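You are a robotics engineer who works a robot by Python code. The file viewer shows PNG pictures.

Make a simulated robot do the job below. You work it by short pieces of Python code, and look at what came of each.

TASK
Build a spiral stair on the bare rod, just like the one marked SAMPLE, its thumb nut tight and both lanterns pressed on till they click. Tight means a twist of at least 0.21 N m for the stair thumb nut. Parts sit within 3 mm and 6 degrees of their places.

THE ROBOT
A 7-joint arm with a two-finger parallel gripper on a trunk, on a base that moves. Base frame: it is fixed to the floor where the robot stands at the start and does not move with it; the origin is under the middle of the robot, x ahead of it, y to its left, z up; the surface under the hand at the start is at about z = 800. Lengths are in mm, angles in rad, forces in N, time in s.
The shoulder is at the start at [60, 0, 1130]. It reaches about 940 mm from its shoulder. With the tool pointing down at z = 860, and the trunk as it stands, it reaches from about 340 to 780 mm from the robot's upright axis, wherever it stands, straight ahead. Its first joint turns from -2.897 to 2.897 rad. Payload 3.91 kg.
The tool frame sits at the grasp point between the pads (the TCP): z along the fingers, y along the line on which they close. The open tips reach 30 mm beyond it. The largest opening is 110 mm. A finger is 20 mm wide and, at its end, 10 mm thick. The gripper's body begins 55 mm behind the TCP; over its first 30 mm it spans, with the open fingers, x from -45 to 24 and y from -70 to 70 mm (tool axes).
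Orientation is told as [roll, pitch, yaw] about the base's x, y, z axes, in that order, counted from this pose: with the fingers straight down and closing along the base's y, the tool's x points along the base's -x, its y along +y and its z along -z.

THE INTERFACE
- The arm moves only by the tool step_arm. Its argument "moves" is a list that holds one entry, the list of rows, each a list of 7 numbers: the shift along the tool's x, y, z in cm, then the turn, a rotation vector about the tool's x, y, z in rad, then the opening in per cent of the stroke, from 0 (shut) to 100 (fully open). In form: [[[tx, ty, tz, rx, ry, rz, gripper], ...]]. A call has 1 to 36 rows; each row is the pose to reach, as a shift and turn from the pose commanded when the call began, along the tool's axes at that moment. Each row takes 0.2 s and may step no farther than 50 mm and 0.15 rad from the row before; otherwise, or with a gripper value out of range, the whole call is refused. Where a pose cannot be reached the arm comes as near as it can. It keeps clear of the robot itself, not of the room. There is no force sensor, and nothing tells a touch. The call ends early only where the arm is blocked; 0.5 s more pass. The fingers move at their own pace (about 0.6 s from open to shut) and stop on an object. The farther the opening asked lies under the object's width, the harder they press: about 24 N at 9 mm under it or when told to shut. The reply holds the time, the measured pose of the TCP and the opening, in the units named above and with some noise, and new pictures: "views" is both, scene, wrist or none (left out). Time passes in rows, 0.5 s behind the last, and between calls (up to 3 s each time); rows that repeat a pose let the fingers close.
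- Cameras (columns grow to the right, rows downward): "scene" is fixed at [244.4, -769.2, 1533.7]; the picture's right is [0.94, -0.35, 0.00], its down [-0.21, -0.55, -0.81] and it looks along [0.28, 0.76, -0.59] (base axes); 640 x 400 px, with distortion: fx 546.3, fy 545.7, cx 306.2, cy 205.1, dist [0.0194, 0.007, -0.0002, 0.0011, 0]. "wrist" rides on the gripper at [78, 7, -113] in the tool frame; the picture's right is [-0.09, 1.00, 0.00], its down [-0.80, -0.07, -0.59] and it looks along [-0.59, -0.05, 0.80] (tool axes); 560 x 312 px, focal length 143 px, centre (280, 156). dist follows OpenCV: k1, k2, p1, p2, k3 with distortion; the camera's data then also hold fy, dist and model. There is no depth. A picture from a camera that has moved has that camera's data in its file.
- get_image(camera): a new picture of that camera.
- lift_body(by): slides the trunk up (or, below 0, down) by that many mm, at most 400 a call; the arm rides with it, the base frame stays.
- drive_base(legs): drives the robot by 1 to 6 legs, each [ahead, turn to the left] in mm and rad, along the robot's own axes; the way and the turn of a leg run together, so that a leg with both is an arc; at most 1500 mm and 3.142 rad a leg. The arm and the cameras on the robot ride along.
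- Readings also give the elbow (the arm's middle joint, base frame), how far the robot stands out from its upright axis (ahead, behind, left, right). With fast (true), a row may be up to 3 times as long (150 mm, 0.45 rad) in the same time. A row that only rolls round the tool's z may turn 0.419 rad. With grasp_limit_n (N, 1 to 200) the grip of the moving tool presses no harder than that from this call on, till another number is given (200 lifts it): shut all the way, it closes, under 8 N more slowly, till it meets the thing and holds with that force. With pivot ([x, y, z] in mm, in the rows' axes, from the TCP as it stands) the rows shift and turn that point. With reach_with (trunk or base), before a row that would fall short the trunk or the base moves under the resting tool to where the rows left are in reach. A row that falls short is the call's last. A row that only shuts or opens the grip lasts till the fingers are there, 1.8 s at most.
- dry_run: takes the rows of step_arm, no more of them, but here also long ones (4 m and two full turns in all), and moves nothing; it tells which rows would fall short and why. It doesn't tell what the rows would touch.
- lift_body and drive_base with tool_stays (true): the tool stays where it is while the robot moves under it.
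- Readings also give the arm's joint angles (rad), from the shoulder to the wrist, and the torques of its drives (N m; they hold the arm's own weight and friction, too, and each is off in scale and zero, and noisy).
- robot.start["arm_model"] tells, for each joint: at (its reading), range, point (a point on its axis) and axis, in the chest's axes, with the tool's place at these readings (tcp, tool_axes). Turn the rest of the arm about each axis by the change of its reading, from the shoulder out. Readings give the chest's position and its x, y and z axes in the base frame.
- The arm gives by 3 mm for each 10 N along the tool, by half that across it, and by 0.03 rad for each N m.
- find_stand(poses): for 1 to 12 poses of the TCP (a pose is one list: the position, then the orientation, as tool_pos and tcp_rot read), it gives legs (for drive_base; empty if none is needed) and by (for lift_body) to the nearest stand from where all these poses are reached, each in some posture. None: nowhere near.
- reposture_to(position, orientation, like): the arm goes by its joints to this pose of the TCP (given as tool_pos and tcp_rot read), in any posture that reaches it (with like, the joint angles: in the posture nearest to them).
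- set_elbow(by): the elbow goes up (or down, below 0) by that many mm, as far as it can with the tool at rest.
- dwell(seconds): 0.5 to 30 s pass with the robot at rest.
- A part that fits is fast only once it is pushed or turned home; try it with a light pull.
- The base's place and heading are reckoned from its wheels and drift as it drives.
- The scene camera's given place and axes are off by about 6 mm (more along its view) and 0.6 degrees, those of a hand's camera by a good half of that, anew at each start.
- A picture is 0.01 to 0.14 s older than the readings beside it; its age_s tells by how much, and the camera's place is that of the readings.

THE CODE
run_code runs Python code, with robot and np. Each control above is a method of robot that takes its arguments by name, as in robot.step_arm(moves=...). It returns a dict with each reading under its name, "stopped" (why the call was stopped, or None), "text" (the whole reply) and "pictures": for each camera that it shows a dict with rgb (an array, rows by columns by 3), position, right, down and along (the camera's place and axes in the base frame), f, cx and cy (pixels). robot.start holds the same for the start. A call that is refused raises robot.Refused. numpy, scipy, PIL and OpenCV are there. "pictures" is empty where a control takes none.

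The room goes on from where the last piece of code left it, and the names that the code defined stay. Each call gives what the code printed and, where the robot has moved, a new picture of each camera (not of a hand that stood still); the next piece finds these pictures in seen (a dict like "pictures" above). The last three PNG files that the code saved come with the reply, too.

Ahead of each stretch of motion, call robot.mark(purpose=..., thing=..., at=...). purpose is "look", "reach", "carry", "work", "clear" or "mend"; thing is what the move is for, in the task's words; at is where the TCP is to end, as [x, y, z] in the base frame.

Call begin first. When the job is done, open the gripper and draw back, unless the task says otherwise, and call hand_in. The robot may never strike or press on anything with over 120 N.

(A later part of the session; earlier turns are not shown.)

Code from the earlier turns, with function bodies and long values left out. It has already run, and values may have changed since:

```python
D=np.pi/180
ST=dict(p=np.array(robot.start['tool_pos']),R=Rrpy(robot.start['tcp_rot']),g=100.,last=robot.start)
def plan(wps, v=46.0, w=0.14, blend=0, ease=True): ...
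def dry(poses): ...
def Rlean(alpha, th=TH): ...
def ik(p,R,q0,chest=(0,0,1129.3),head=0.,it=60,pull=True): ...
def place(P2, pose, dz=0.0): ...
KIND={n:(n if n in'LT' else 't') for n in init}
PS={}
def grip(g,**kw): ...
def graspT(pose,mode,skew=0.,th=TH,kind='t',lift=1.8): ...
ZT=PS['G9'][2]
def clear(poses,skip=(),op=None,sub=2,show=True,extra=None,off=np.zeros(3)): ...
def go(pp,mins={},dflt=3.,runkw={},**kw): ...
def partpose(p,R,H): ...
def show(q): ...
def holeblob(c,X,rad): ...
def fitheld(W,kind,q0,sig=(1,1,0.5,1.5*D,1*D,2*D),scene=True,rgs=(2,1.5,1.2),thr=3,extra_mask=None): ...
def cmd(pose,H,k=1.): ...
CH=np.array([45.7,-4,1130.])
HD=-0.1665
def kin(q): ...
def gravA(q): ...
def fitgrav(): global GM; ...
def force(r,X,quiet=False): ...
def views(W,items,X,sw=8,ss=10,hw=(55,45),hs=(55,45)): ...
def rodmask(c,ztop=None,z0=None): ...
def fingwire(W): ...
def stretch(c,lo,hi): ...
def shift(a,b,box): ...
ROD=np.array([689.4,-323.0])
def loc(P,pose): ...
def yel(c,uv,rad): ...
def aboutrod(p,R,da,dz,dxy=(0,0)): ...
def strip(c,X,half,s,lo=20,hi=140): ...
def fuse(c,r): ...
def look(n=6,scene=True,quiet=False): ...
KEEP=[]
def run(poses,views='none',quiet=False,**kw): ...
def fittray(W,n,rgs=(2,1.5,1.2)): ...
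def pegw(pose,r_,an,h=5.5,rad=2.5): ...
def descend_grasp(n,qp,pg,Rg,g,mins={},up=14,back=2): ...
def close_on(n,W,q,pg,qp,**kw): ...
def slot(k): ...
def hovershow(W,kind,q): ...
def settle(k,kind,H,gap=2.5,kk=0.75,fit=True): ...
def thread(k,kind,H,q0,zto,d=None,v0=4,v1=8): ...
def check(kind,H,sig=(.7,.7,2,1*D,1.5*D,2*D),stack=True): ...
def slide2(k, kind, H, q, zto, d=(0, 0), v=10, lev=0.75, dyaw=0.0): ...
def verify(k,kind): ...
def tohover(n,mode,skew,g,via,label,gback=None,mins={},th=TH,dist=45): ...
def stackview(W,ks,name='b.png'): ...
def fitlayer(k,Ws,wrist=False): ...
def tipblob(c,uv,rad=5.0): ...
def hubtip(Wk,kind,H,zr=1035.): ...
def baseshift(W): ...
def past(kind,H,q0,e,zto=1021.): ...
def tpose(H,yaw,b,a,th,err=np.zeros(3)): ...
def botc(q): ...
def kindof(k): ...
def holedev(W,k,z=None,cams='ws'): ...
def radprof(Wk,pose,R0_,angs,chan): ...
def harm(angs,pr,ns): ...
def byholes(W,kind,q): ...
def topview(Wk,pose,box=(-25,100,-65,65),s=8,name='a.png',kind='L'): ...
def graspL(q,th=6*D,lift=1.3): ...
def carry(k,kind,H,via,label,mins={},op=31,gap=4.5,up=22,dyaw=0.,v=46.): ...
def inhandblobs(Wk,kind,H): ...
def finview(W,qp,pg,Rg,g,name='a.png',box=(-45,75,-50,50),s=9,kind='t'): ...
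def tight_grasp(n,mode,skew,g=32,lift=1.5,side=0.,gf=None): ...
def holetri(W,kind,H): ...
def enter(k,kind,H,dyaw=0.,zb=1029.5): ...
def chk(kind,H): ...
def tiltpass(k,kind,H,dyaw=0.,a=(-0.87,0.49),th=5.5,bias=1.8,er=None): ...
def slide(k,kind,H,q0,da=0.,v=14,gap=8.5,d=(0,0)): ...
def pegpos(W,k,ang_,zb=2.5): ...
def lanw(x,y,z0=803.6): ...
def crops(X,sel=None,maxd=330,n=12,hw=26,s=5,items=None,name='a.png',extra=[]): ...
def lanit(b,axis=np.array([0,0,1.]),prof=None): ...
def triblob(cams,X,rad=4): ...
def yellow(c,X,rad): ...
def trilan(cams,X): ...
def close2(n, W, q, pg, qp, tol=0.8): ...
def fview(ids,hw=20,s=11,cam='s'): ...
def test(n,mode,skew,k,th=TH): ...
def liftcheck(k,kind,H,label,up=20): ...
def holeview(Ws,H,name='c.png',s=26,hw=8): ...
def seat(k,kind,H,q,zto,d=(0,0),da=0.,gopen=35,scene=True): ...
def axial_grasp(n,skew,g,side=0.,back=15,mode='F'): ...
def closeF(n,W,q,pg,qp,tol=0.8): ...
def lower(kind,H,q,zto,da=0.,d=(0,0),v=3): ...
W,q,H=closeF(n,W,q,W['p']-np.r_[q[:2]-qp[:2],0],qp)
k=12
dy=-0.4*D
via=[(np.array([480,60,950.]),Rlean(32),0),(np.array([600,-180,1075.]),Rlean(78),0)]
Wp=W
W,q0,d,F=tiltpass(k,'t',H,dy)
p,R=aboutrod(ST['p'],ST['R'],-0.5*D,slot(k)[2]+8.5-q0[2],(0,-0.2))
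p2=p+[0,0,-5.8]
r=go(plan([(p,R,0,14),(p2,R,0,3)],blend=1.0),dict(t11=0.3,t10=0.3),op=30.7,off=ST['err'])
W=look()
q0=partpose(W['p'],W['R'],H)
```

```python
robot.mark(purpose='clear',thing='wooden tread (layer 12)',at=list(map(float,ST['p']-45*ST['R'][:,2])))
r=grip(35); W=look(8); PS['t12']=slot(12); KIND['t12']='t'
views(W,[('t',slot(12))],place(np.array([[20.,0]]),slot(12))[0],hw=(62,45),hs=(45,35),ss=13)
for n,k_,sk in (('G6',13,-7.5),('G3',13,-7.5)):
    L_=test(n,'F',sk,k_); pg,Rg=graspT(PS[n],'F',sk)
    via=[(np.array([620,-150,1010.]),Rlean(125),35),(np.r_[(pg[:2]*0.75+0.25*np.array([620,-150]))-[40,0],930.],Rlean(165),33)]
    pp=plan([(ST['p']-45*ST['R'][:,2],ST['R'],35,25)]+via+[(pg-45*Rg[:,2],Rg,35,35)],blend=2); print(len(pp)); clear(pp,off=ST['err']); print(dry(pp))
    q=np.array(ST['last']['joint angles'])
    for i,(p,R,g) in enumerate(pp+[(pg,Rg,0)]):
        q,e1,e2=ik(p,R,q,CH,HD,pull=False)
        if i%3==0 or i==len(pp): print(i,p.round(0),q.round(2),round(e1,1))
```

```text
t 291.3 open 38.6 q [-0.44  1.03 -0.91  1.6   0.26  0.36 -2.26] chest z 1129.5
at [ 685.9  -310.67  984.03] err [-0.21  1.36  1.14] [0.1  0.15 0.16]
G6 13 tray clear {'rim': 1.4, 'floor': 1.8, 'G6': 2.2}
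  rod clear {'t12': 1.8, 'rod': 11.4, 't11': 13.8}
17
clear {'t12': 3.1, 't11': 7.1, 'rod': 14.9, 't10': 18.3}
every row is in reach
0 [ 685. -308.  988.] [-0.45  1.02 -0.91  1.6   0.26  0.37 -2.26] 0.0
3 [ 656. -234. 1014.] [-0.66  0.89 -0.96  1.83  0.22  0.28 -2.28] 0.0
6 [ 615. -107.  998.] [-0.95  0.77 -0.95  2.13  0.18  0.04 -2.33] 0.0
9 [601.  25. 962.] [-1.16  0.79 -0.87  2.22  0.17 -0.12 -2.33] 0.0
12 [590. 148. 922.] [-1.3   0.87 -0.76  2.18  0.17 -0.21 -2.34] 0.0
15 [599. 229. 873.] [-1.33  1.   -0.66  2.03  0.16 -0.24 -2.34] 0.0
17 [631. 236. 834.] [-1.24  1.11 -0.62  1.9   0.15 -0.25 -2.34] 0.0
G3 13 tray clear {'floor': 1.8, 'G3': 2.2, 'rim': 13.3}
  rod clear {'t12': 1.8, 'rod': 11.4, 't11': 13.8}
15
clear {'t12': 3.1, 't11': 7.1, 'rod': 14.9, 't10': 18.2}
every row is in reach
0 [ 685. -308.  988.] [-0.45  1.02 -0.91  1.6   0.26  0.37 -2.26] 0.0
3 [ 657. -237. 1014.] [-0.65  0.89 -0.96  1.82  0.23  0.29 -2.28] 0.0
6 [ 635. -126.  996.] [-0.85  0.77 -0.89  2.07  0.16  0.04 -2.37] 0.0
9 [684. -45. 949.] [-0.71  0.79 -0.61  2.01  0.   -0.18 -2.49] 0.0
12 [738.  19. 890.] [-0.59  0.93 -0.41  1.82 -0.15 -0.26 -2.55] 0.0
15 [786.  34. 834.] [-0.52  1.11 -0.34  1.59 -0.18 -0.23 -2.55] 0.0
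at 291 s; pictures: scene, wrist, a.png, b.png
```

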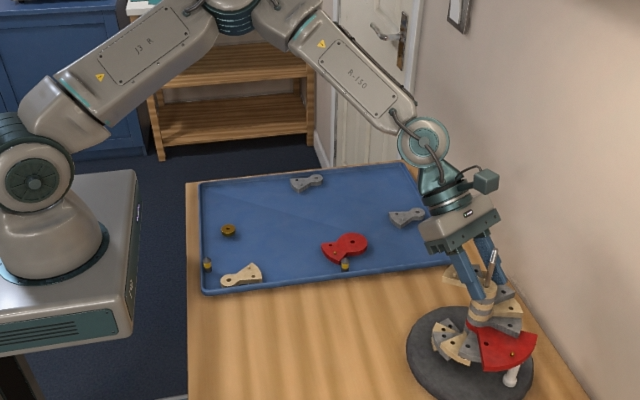

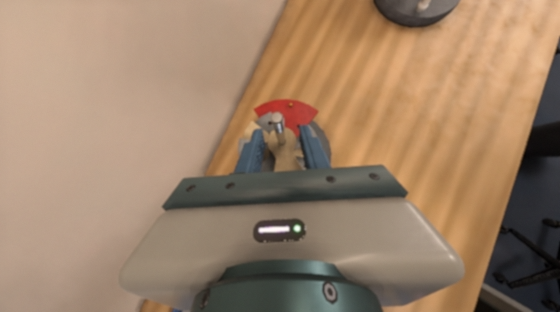

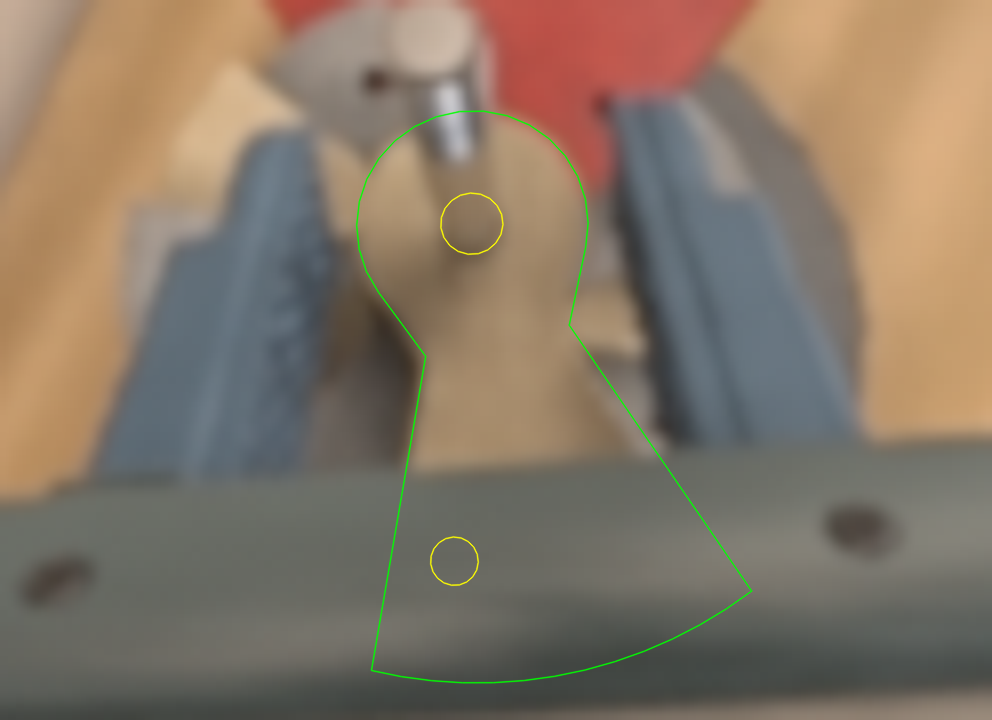

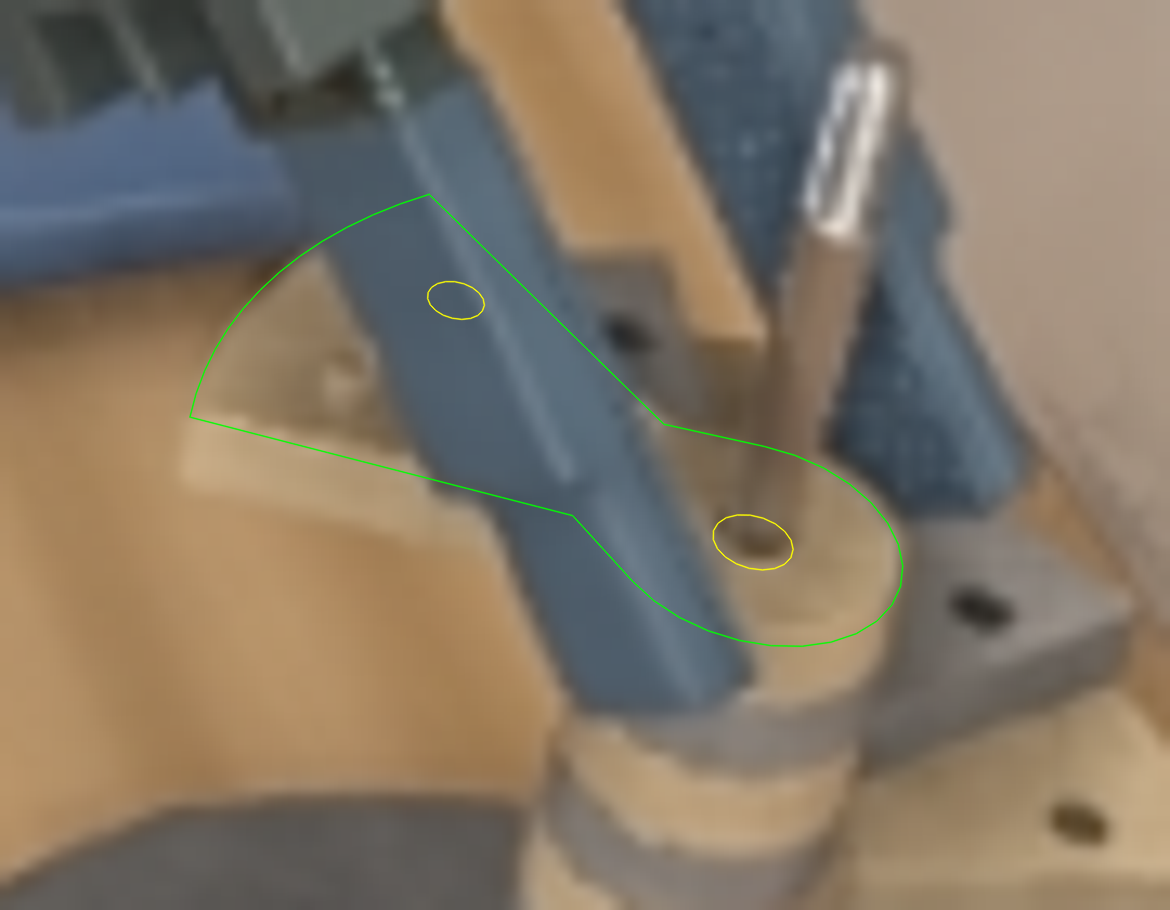

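```python
n='G6'; sk=-7.5
via=[(np.array([625,-140,1005.]),Rlean(125),35),(np.array([590,170,915.]),Rlean(168),32)]
W,qp=tohover(n,'F',sk,32,via,'grey tread (layer 13)',dist=36)
stackview(W,[10,11,12]); fitlayer(12,[W]); holedev(W,12,slot(12)[2]+0.2,'s'); byholes(W,'t',qp)
pg,Rg=graspT(qp,'F',sk,lift=1.5); finview(W,qp,pg+0.7*Rg[:,1],Rg,32,name='c.png',box=(-45,75,-55,45))
```

```text
clear {'t12': 3.1, 't11': 7.1, 'rod': 14.9, 'G6': 17.7, 't10': 18.2, 'rim': 19.4}
t 295.1 open 35.7 q [-1.32  1.04 -0.65  1.98  0.15 -0.24 -2.32] chest z 1129.7
at [607.1  239.79 860.74] err [ 0.62  2.76 -0.38] [0.   0.03 0.02]
G6 [644.18 234.29 815.59 184.71] moved [ 1.04 -0.7   0.    0.39] 0.09 28
scene: layer 12 dz 1.43 dyaw 1.67 0.36 82
layer 12 hub off [1.11 1.21] dyaw 1.75 peg r 46.17 peg dev -0.29 0.34 83
hole 12 dev,r (wrist; scene) [ 0.62 45.55]
by holes [644.57 234.35 815.59] 184.55 r 46.35
at 295 s; pictures: scene, wrist, a.png, b.png, c.png
```

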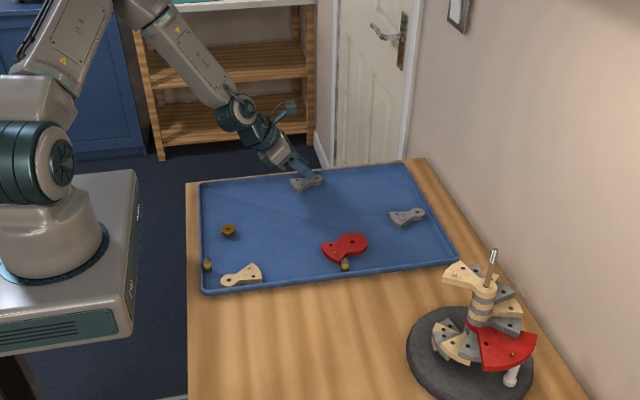

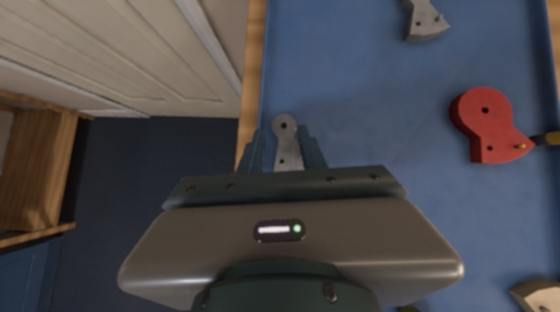

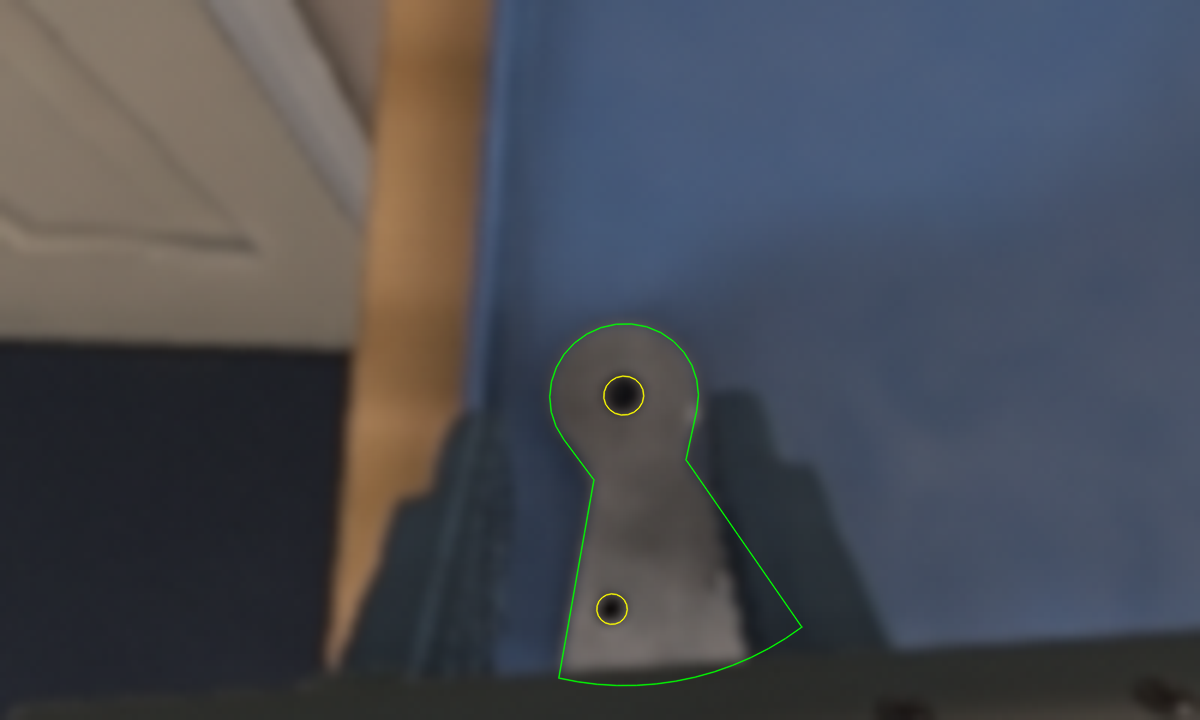

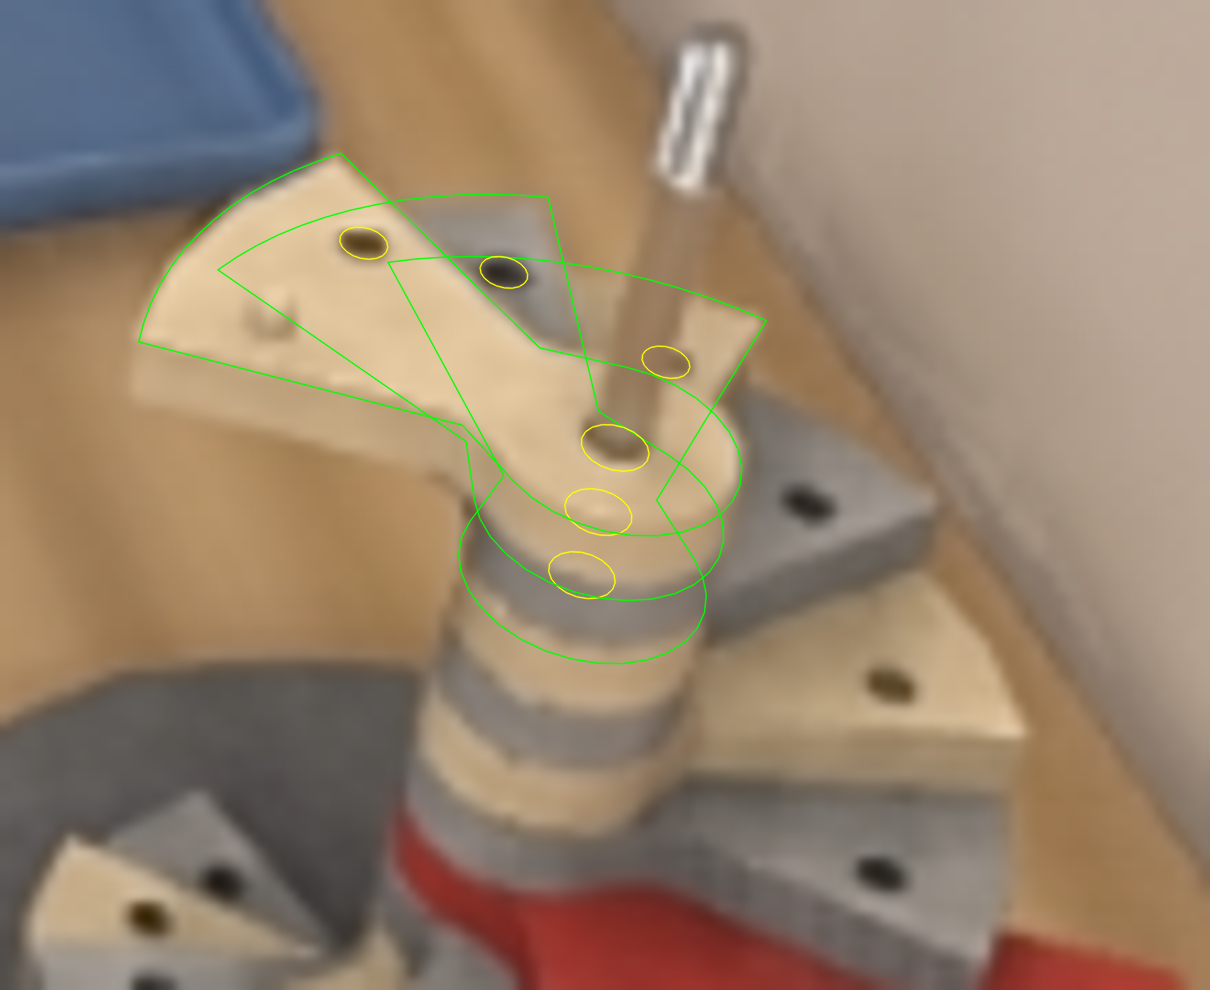

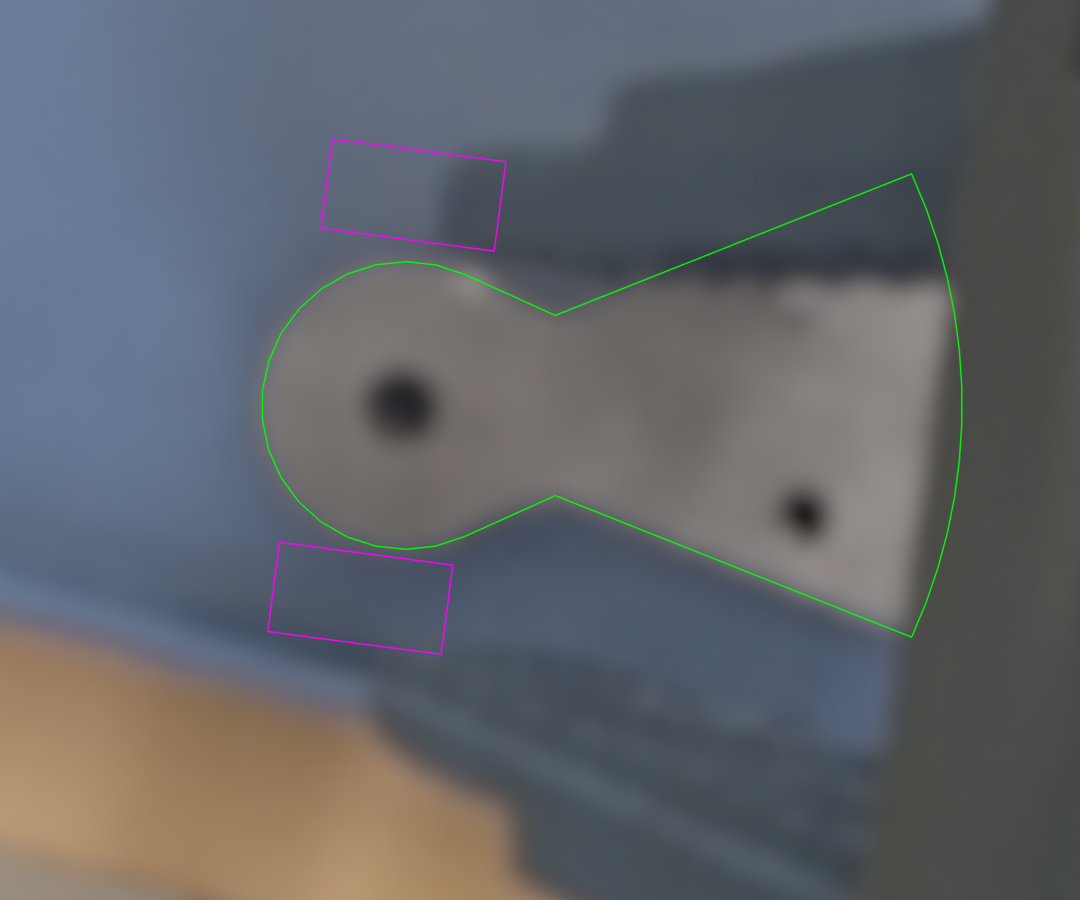

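```python
PS[n]=np.r_[644.35,234.3,ZT,184.6*D]; ST['err']=ST['err']*[1,0.6,1]+[0,0,0.6]
W,q,pg,qp=axial_grasp(n,sk,32,side=0.6)
finview(W,q,W['p'],W['R'],W['op']/1.1,box=(-45,75,-55,45))
```

```text
clear {'G6': 3.8, 'rim': 5.7, 'floor': 12.7}
t 297.0 open 35.7 q [-1.27  1.08 -0.63  1.94  0.13 -0.26 -2.31] chest z 1129.7
at [620.81 233.33 845.04] err [-0.24  0.13  0.04] [-0.08  0.15 -0.06]
G6 [643.57 233.25 815.59 185.01] moved [-0.78 -1.05  0.    0.41] 0.3 30
by holes [643.97 233.2  815.59] 184.61 r 45.65
corr [0.28 0.42 0.18]
clear {'G6': 1.1, 'floor': 1.5, 'rim': 4.0}
t 298.3 open 35.7 q [-1.25  1.11 -0.62  1.91  0.12 -0.26 -2.31] chest z 1129.7
at [629.73 233.41 834.16] err [-1.62  0.3   0.12] [-0.07  0.08  0.01]
off target [-1.38  0.17  0.09]
F on hand [-0.7  0.   1.4] dtau [ 0.36  0.15  0.33 -0.19 -0.03  0.14  0.03]
G6 [643.05 233.86 815.59 185.04] moved [-0.72  0.64  0.    0.31] 0.29 24
at 298 s; pictures: scene, wrist, a.png
```

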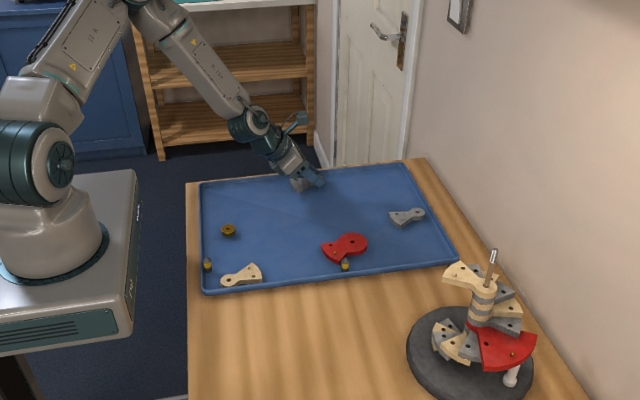

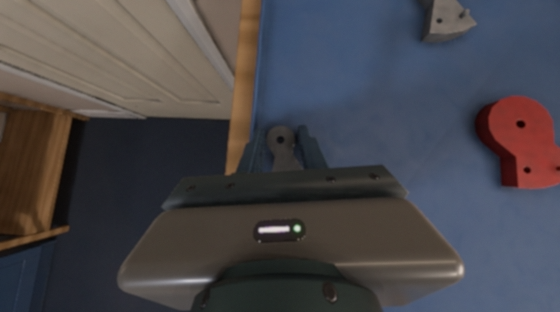

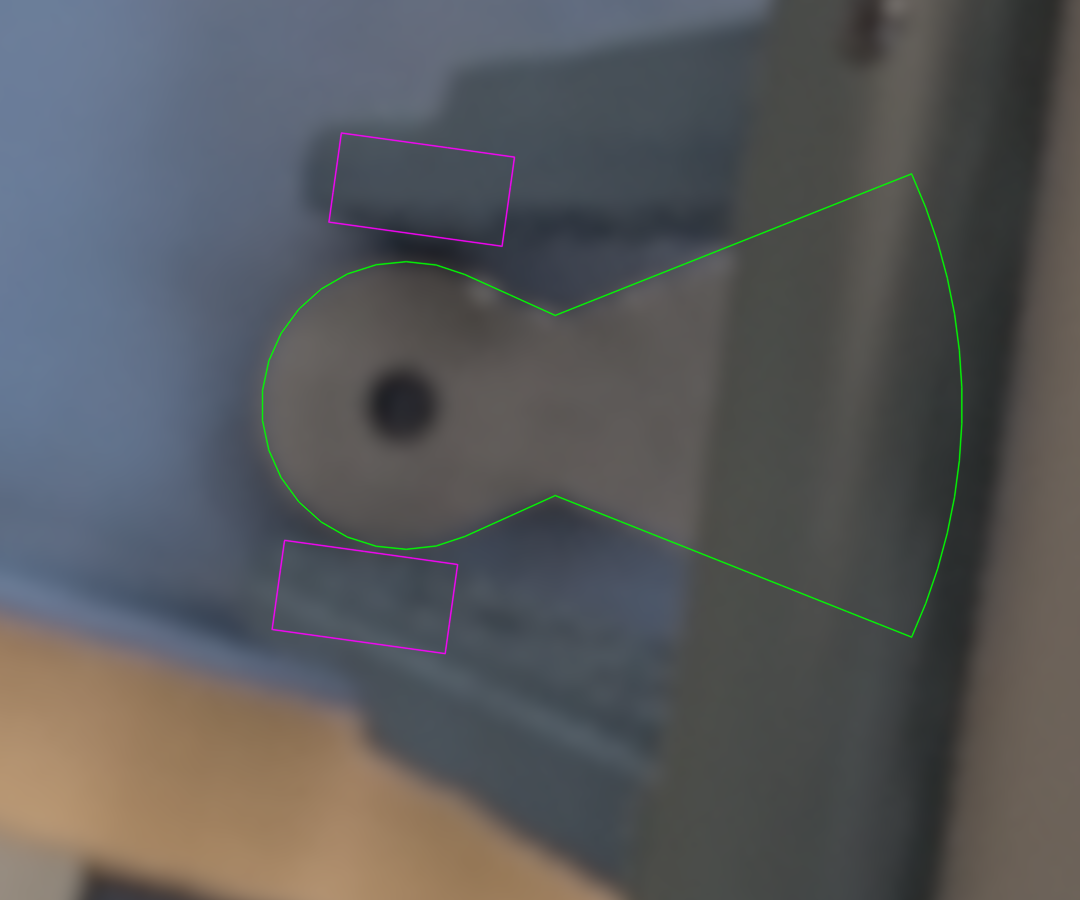

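```python
W,q,H=closeF(n,W,q,pg-0.6*W['R'][:,1],qp)
finview(W,q,W['p'],W['R'],W['op']/1.1); print('skew',((np.arctan2(-W['R'][1,2],-W['R'][0,2])-q[3])/D+180)%360-180)
```

```text
centre by [ 0.66  0.52 -0.09]
t 299.0 open 30.3 q [-1.25  1.11 -0.62  1.9   0.12 -0.26 -2.31] chest z 1129.7
at [630.52 235.34 834.42] err [-1.49  1.71  0.47] [-0.04  0.12 -0.03]
[643.58 234.09 815.59 183.7 ] 16 [643.76 234.29 815.59]
scene hole moved [-1.14 -1.2 ]
H [-2.76  0.46 22.83] corner z 805.41
skew -7.208144249726473
at 299 s; pictures: scene, wrist, a.png
```

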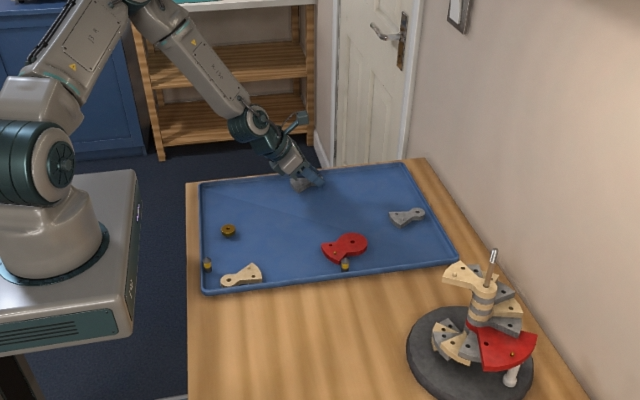

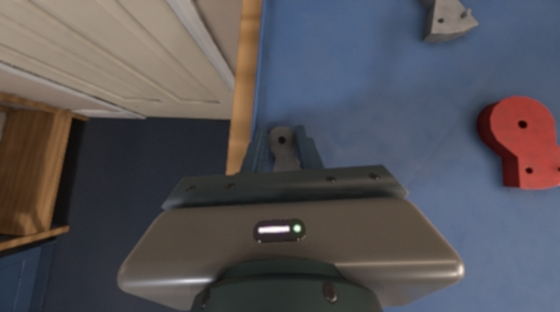

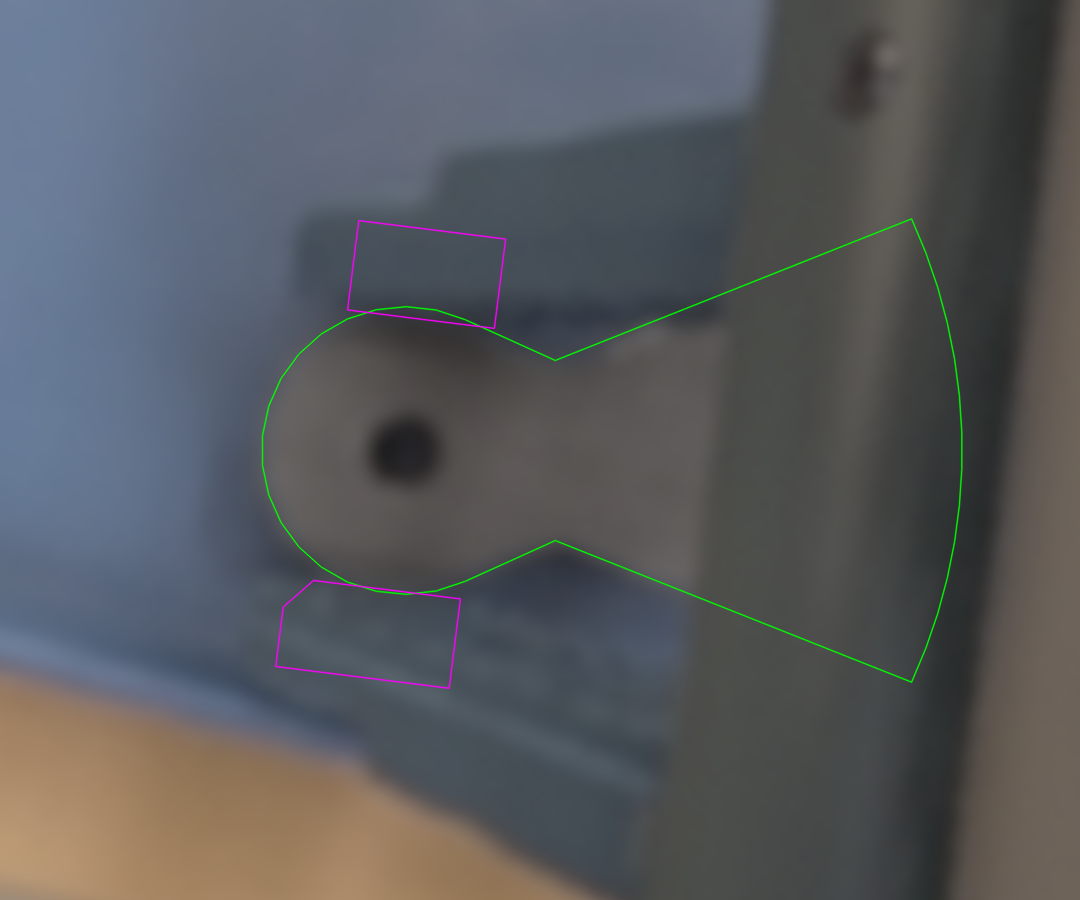

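```python
del PS['G6']; H=(H[0],H[1]-[0,0.2,0]); RO=np.array([0,0.]); k=13; dy=0.2*D
via=[(np.array([615,120,945.]),Rlean(170),0),(np.array([640,-180,1078.]),Rlean(148),0)]
W,q0=carry(k,'t',H,via,'grey tread (layer 13)',dyaw=dy)
print(W['op'],inhandblobs(W,'t',H)); holeview([W],H)
views(W,[('t',q0)],place(np.array([[20.,0]]),q0)[0])
```

```text
held-rod 20.7 rows 19
clear {'floor': 4.4, 'rim': 5.9, 'rod': 12.8}
t 303.1 open 30.3 q [-0.01  0.58 -0.35  1.76 -0.25  0.13 -2.56] chest z 1129.6
at [ 680.4  -313.33 1071.15] err [0.64 1.26 1.42] [-0.05 -0.02  0.  ]
by H [ 690.15 -322.26 1052.33  145.9     0.03    0.05]
30.3 [ 0.88 -1.83  1.5  -2.77]
px per mm: +x [-15.3 -14.8] +y [-15.2  15.2]
at 303 s; pictures: scene, wrist, c.png, a.png, b.png
```

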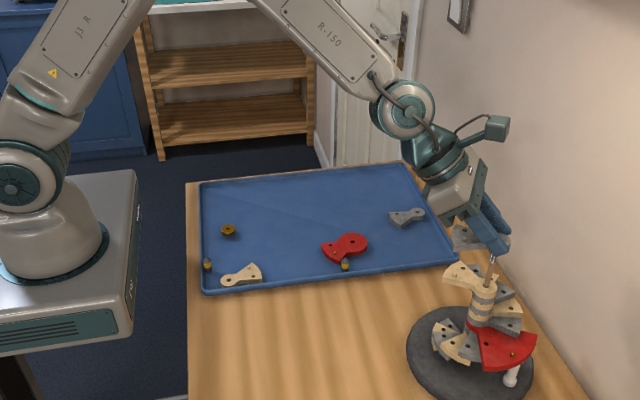

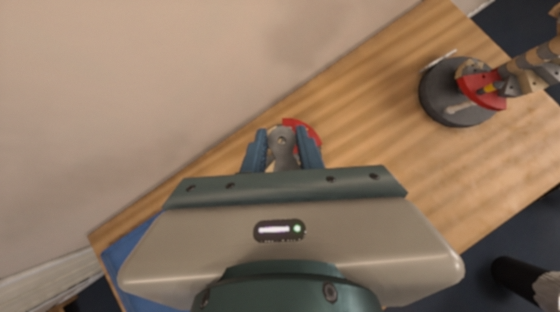

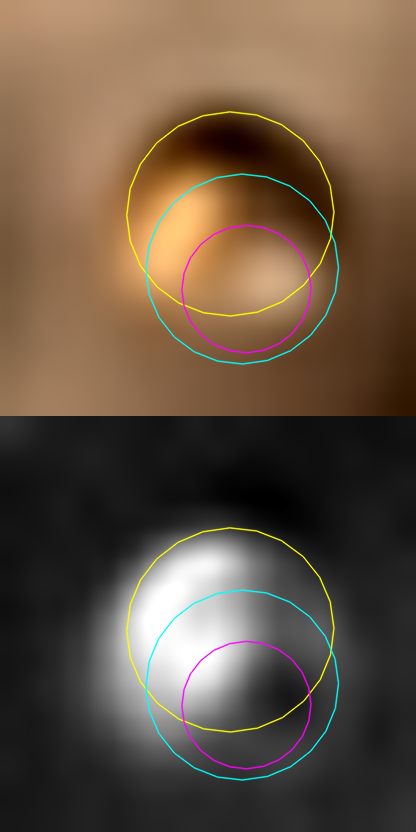

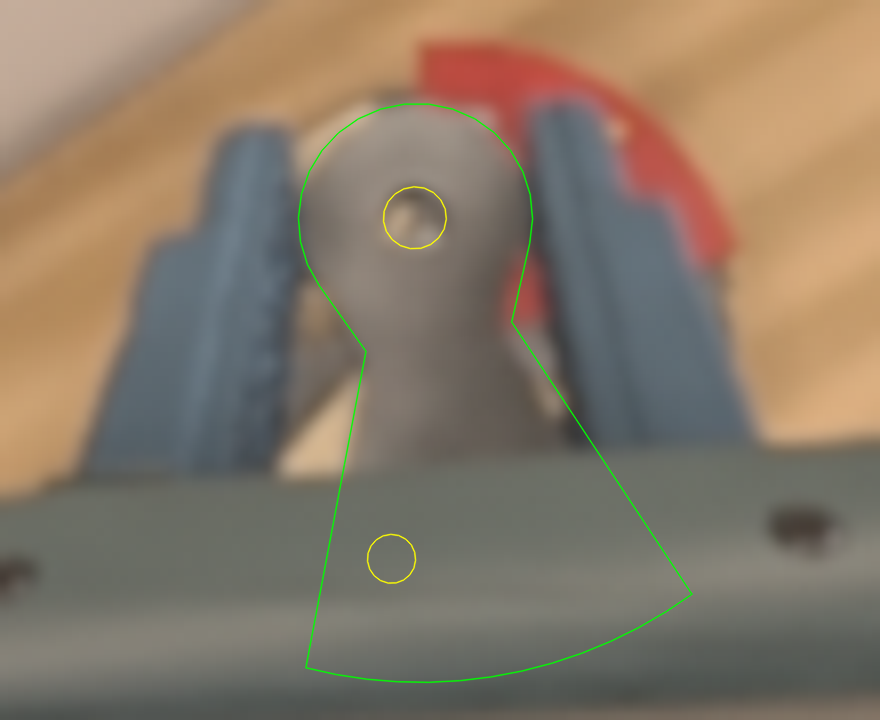

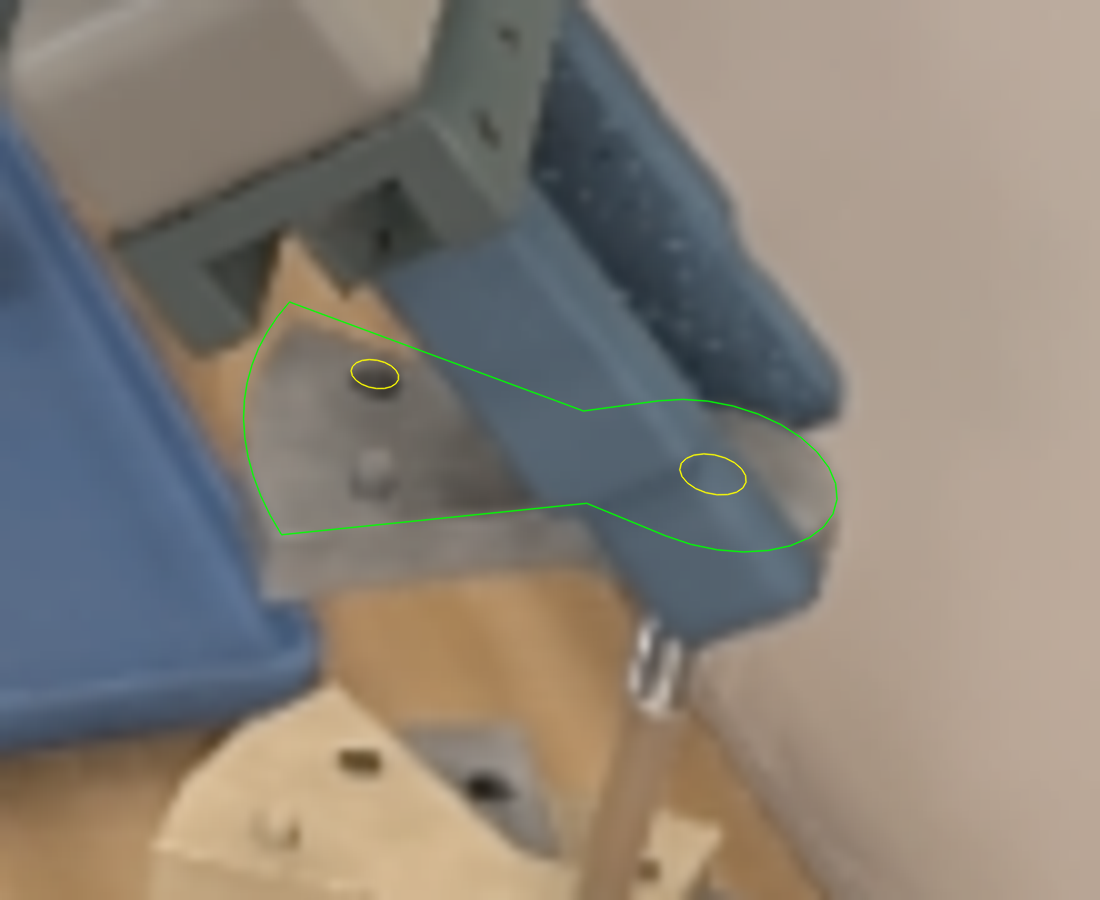

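```python
Wp=W
r=run(plan([(ST['p']+[-1.7,-1.4,-2.6],ST['R'],0,2.5)])); W=look(); q0=partpose(W['p'],W['R'],H); print(show(q0)); holeview([Wp,W],H)
holedev(W,13,q0[2],'s'); holedev(Wp,12,slot(12)[2]+0.2,'s')
```

```text
t 303.9 open 30.3 q [-0.01  0.59 -0.35  1.77 -0.26  0.12 -2.56] chest z 1129.6
at [ 678.9  -315.03 1066.82] err [ 0.84  0.97 -0.31] [-0.06 -0.05  0.02]
[ 688.66 -323.95 1048.01  145.92    0.02    0.07]
px per mm: +x [-15.7 -15.2] +y [-15.5  15.6]
hole 13 dev,r (wrist; scene) [ 3.38 45.73]
hole 12 dev,r (wrist; scene) [ 0.65 45.54]
at 304 s; pictures: scene, wrist, c.png
```

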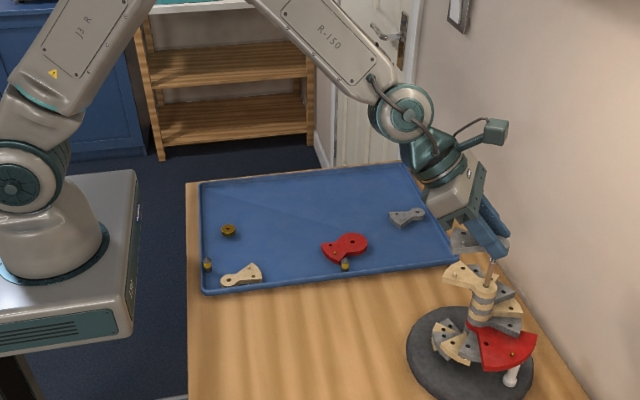

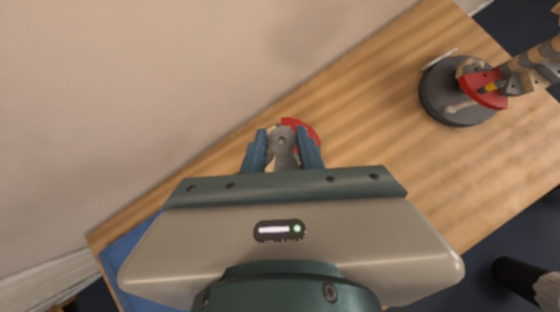

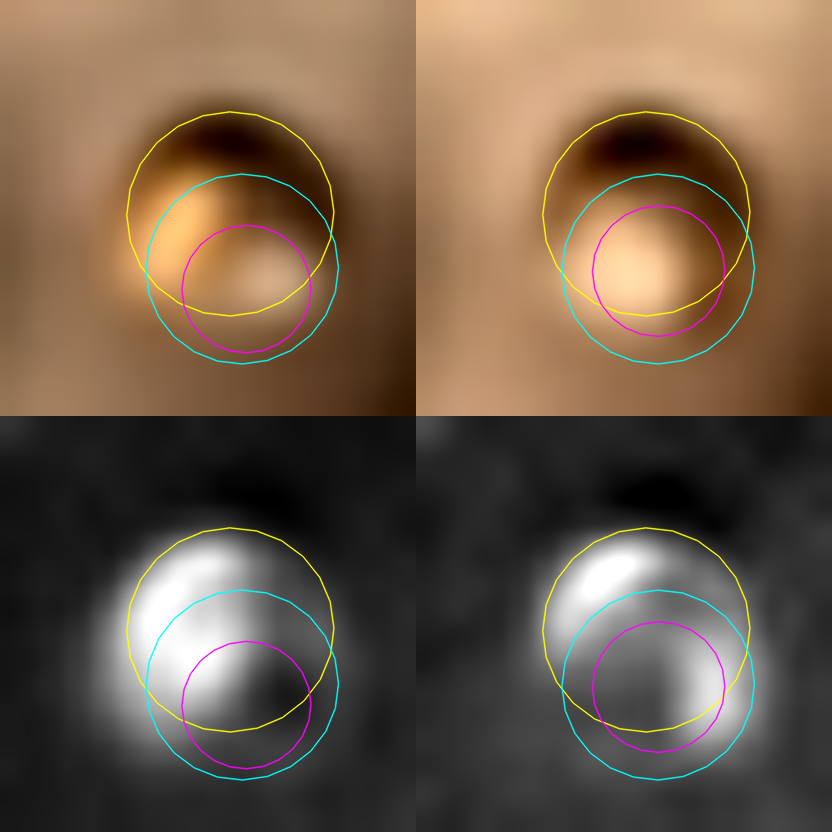

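```python
RO=np.array([-0.05,-0.25]); dy=0.
yw=slot(k)[3]+dy; er=np.array([0.75,1.05,0.2]); a=np.array([1.,0])
w=[(*tpose(H,yw,np.r_[ROD+RO,z],a,0,er),0,v) for z,v in((1036.2,1.0),(1029.5,3.5))]
r=go(plan(w,blend=0.5,w=0.05),op=30.3,off=ST['err']); W,q0,d,F=chk('t',H)
assert abs(botc(q0)[2]-1029.5)<1.7 and F[2]<6
W,q0,d,F=tiltpass(k,'t',H,dy,a=(0.87,-0.49))
views(W,[('t',q0)],place(np.array([[20.,0]]),q0)[0]); holedev(W,13,q0[2],'s')
```

```text
clear {'rod': 10.7}
t 304.9 open 30.3 q [-0.01  0.59 -0.36  1.77 -0.26  0.11 -2.56] chest z 1130.5
at [ 678.88 -314.72 1064.97] err [-0.01  0.64  4.84] [-0.21 -0.34  0.23]
by H [ 688.74 -323.69 1046.23  145.93   -0.01    0.4 ] bottom [-0.59 -0.74 22.23]
F on hand [-0.4  0.2  7.5] dtau [-0.38  4.86  0.51  3.   -0.01  0.88  0.04]
hole off by H: radial -2.75, turn 2.11 deg, droop -0.67 deg [0.  1.6 3.2 1. ]
Traceback (most recent call last):
  File "code196", line 6, in <module>
    assert abs(botc(q0)[2]-1029.5)<1.7 and F[2]<6
           ^^^^^^^^^^^^^^^^^^^^^^^^^^^^^^^^^^^^^^
AssertionError
at 305 s; pictures: scene, wrist
```

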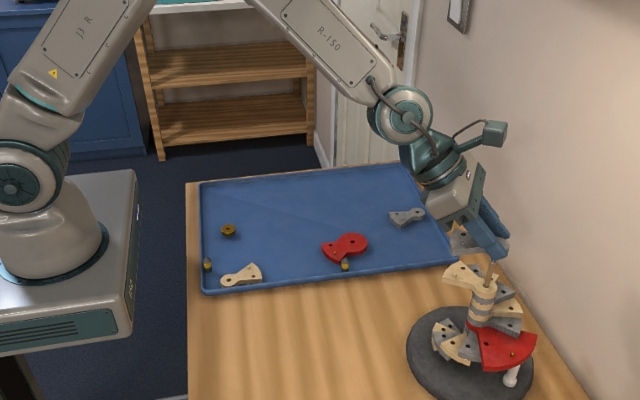

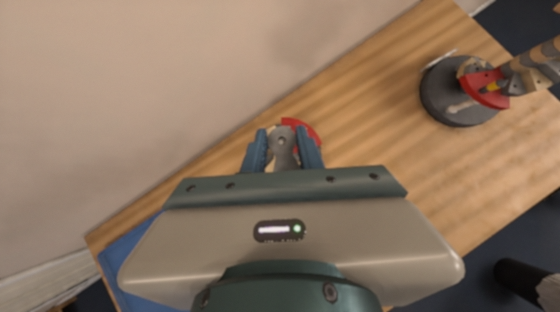

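```python
holeview([Wp,KEEP[-2],W],H); views(W,[('t',q0)],place(np.array([[20.,0]]),q0)[0]); print(W['op'])
```

```text
px per mm: +x [-15.8 -15.3] +y [-15.7  15.8]
30.3
at 305 s; pictures: c.png, a.png, b.png
```

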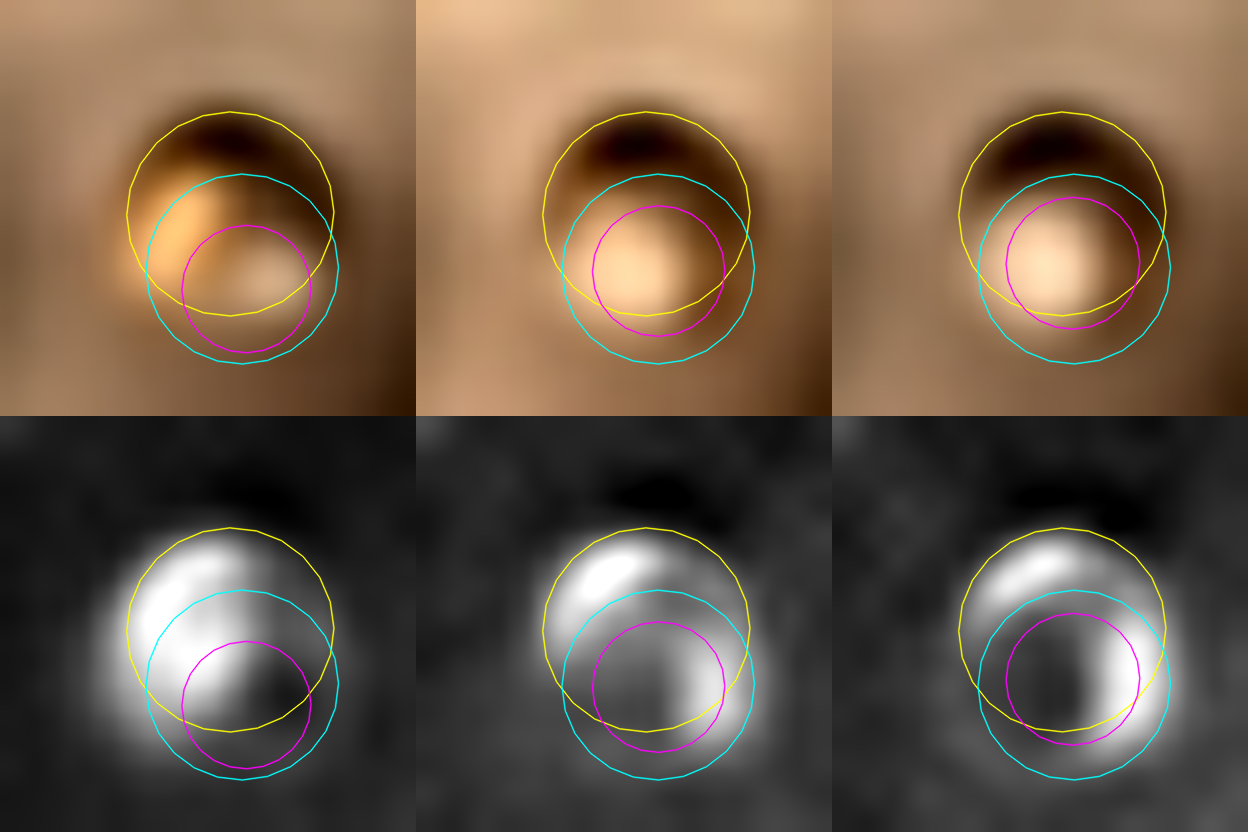

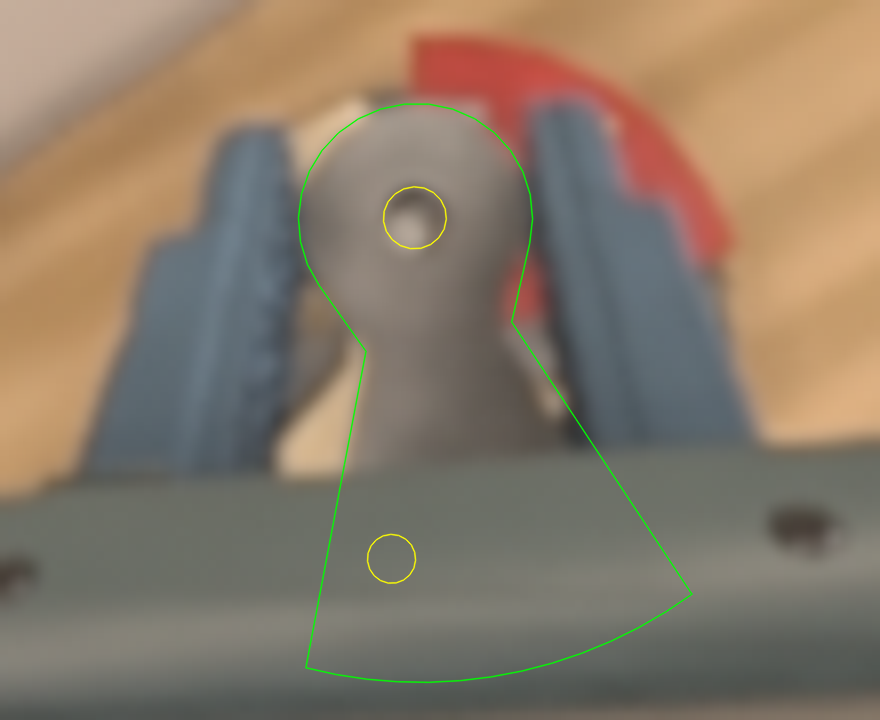

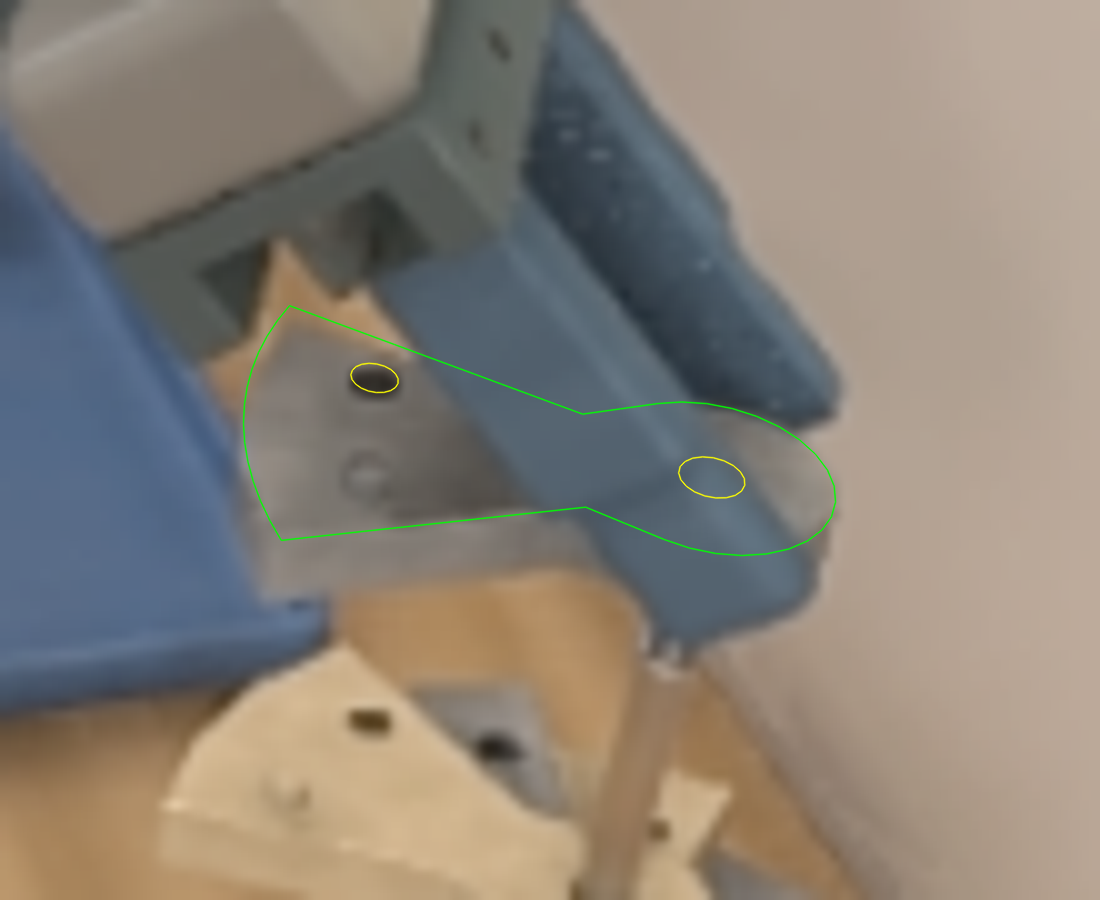

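```python
robot.mark(purpose='mend',thing='grey tread (layer 13)',at=list(map(float,ST['p'])))
p0=ST['p'].copy()
r=run(plan([(p0+[0.35,0.35,4.6],ST['R'],0,4),(p0+[0.6,0.6,4.8],ST['R'],0,0.4),(p0+[0.55,0.55,1.5],ST['R'],0,2)],blend=0.5)); W,q0,d,F=chk('t',H); holeview([KEEP[-2],W],H)
```

```text
t 306.2 open 30.3 q [-0.02  0.6  -0.36  1.77 -0.26  0.11 -2.56] chest z 1129.7
at [ 679.21 -313.04 1062.48] err [-0.23  1.77  0.85] [-0.04  0.01  0.23]
by H [ 688.95 -321.96 1043.65  145.93    0.03    0.02] bottom [-0.45  1.04 19.65]
F on hand [ 0.5  0.2 -0.3] dtau [ 0.39 -0.23 -0.15  0.01 -0.02  0.06  0.01]
hole off by H: radial 3.06, turn -0.24 deg, droop 1.48 deg [ 0.  -2.6 -5.3 -1.9]
px per mm: +x [-16.1 -15.6] +y [-16.  16.]
at 306 s; pictures: scene, wrist, c.png
```

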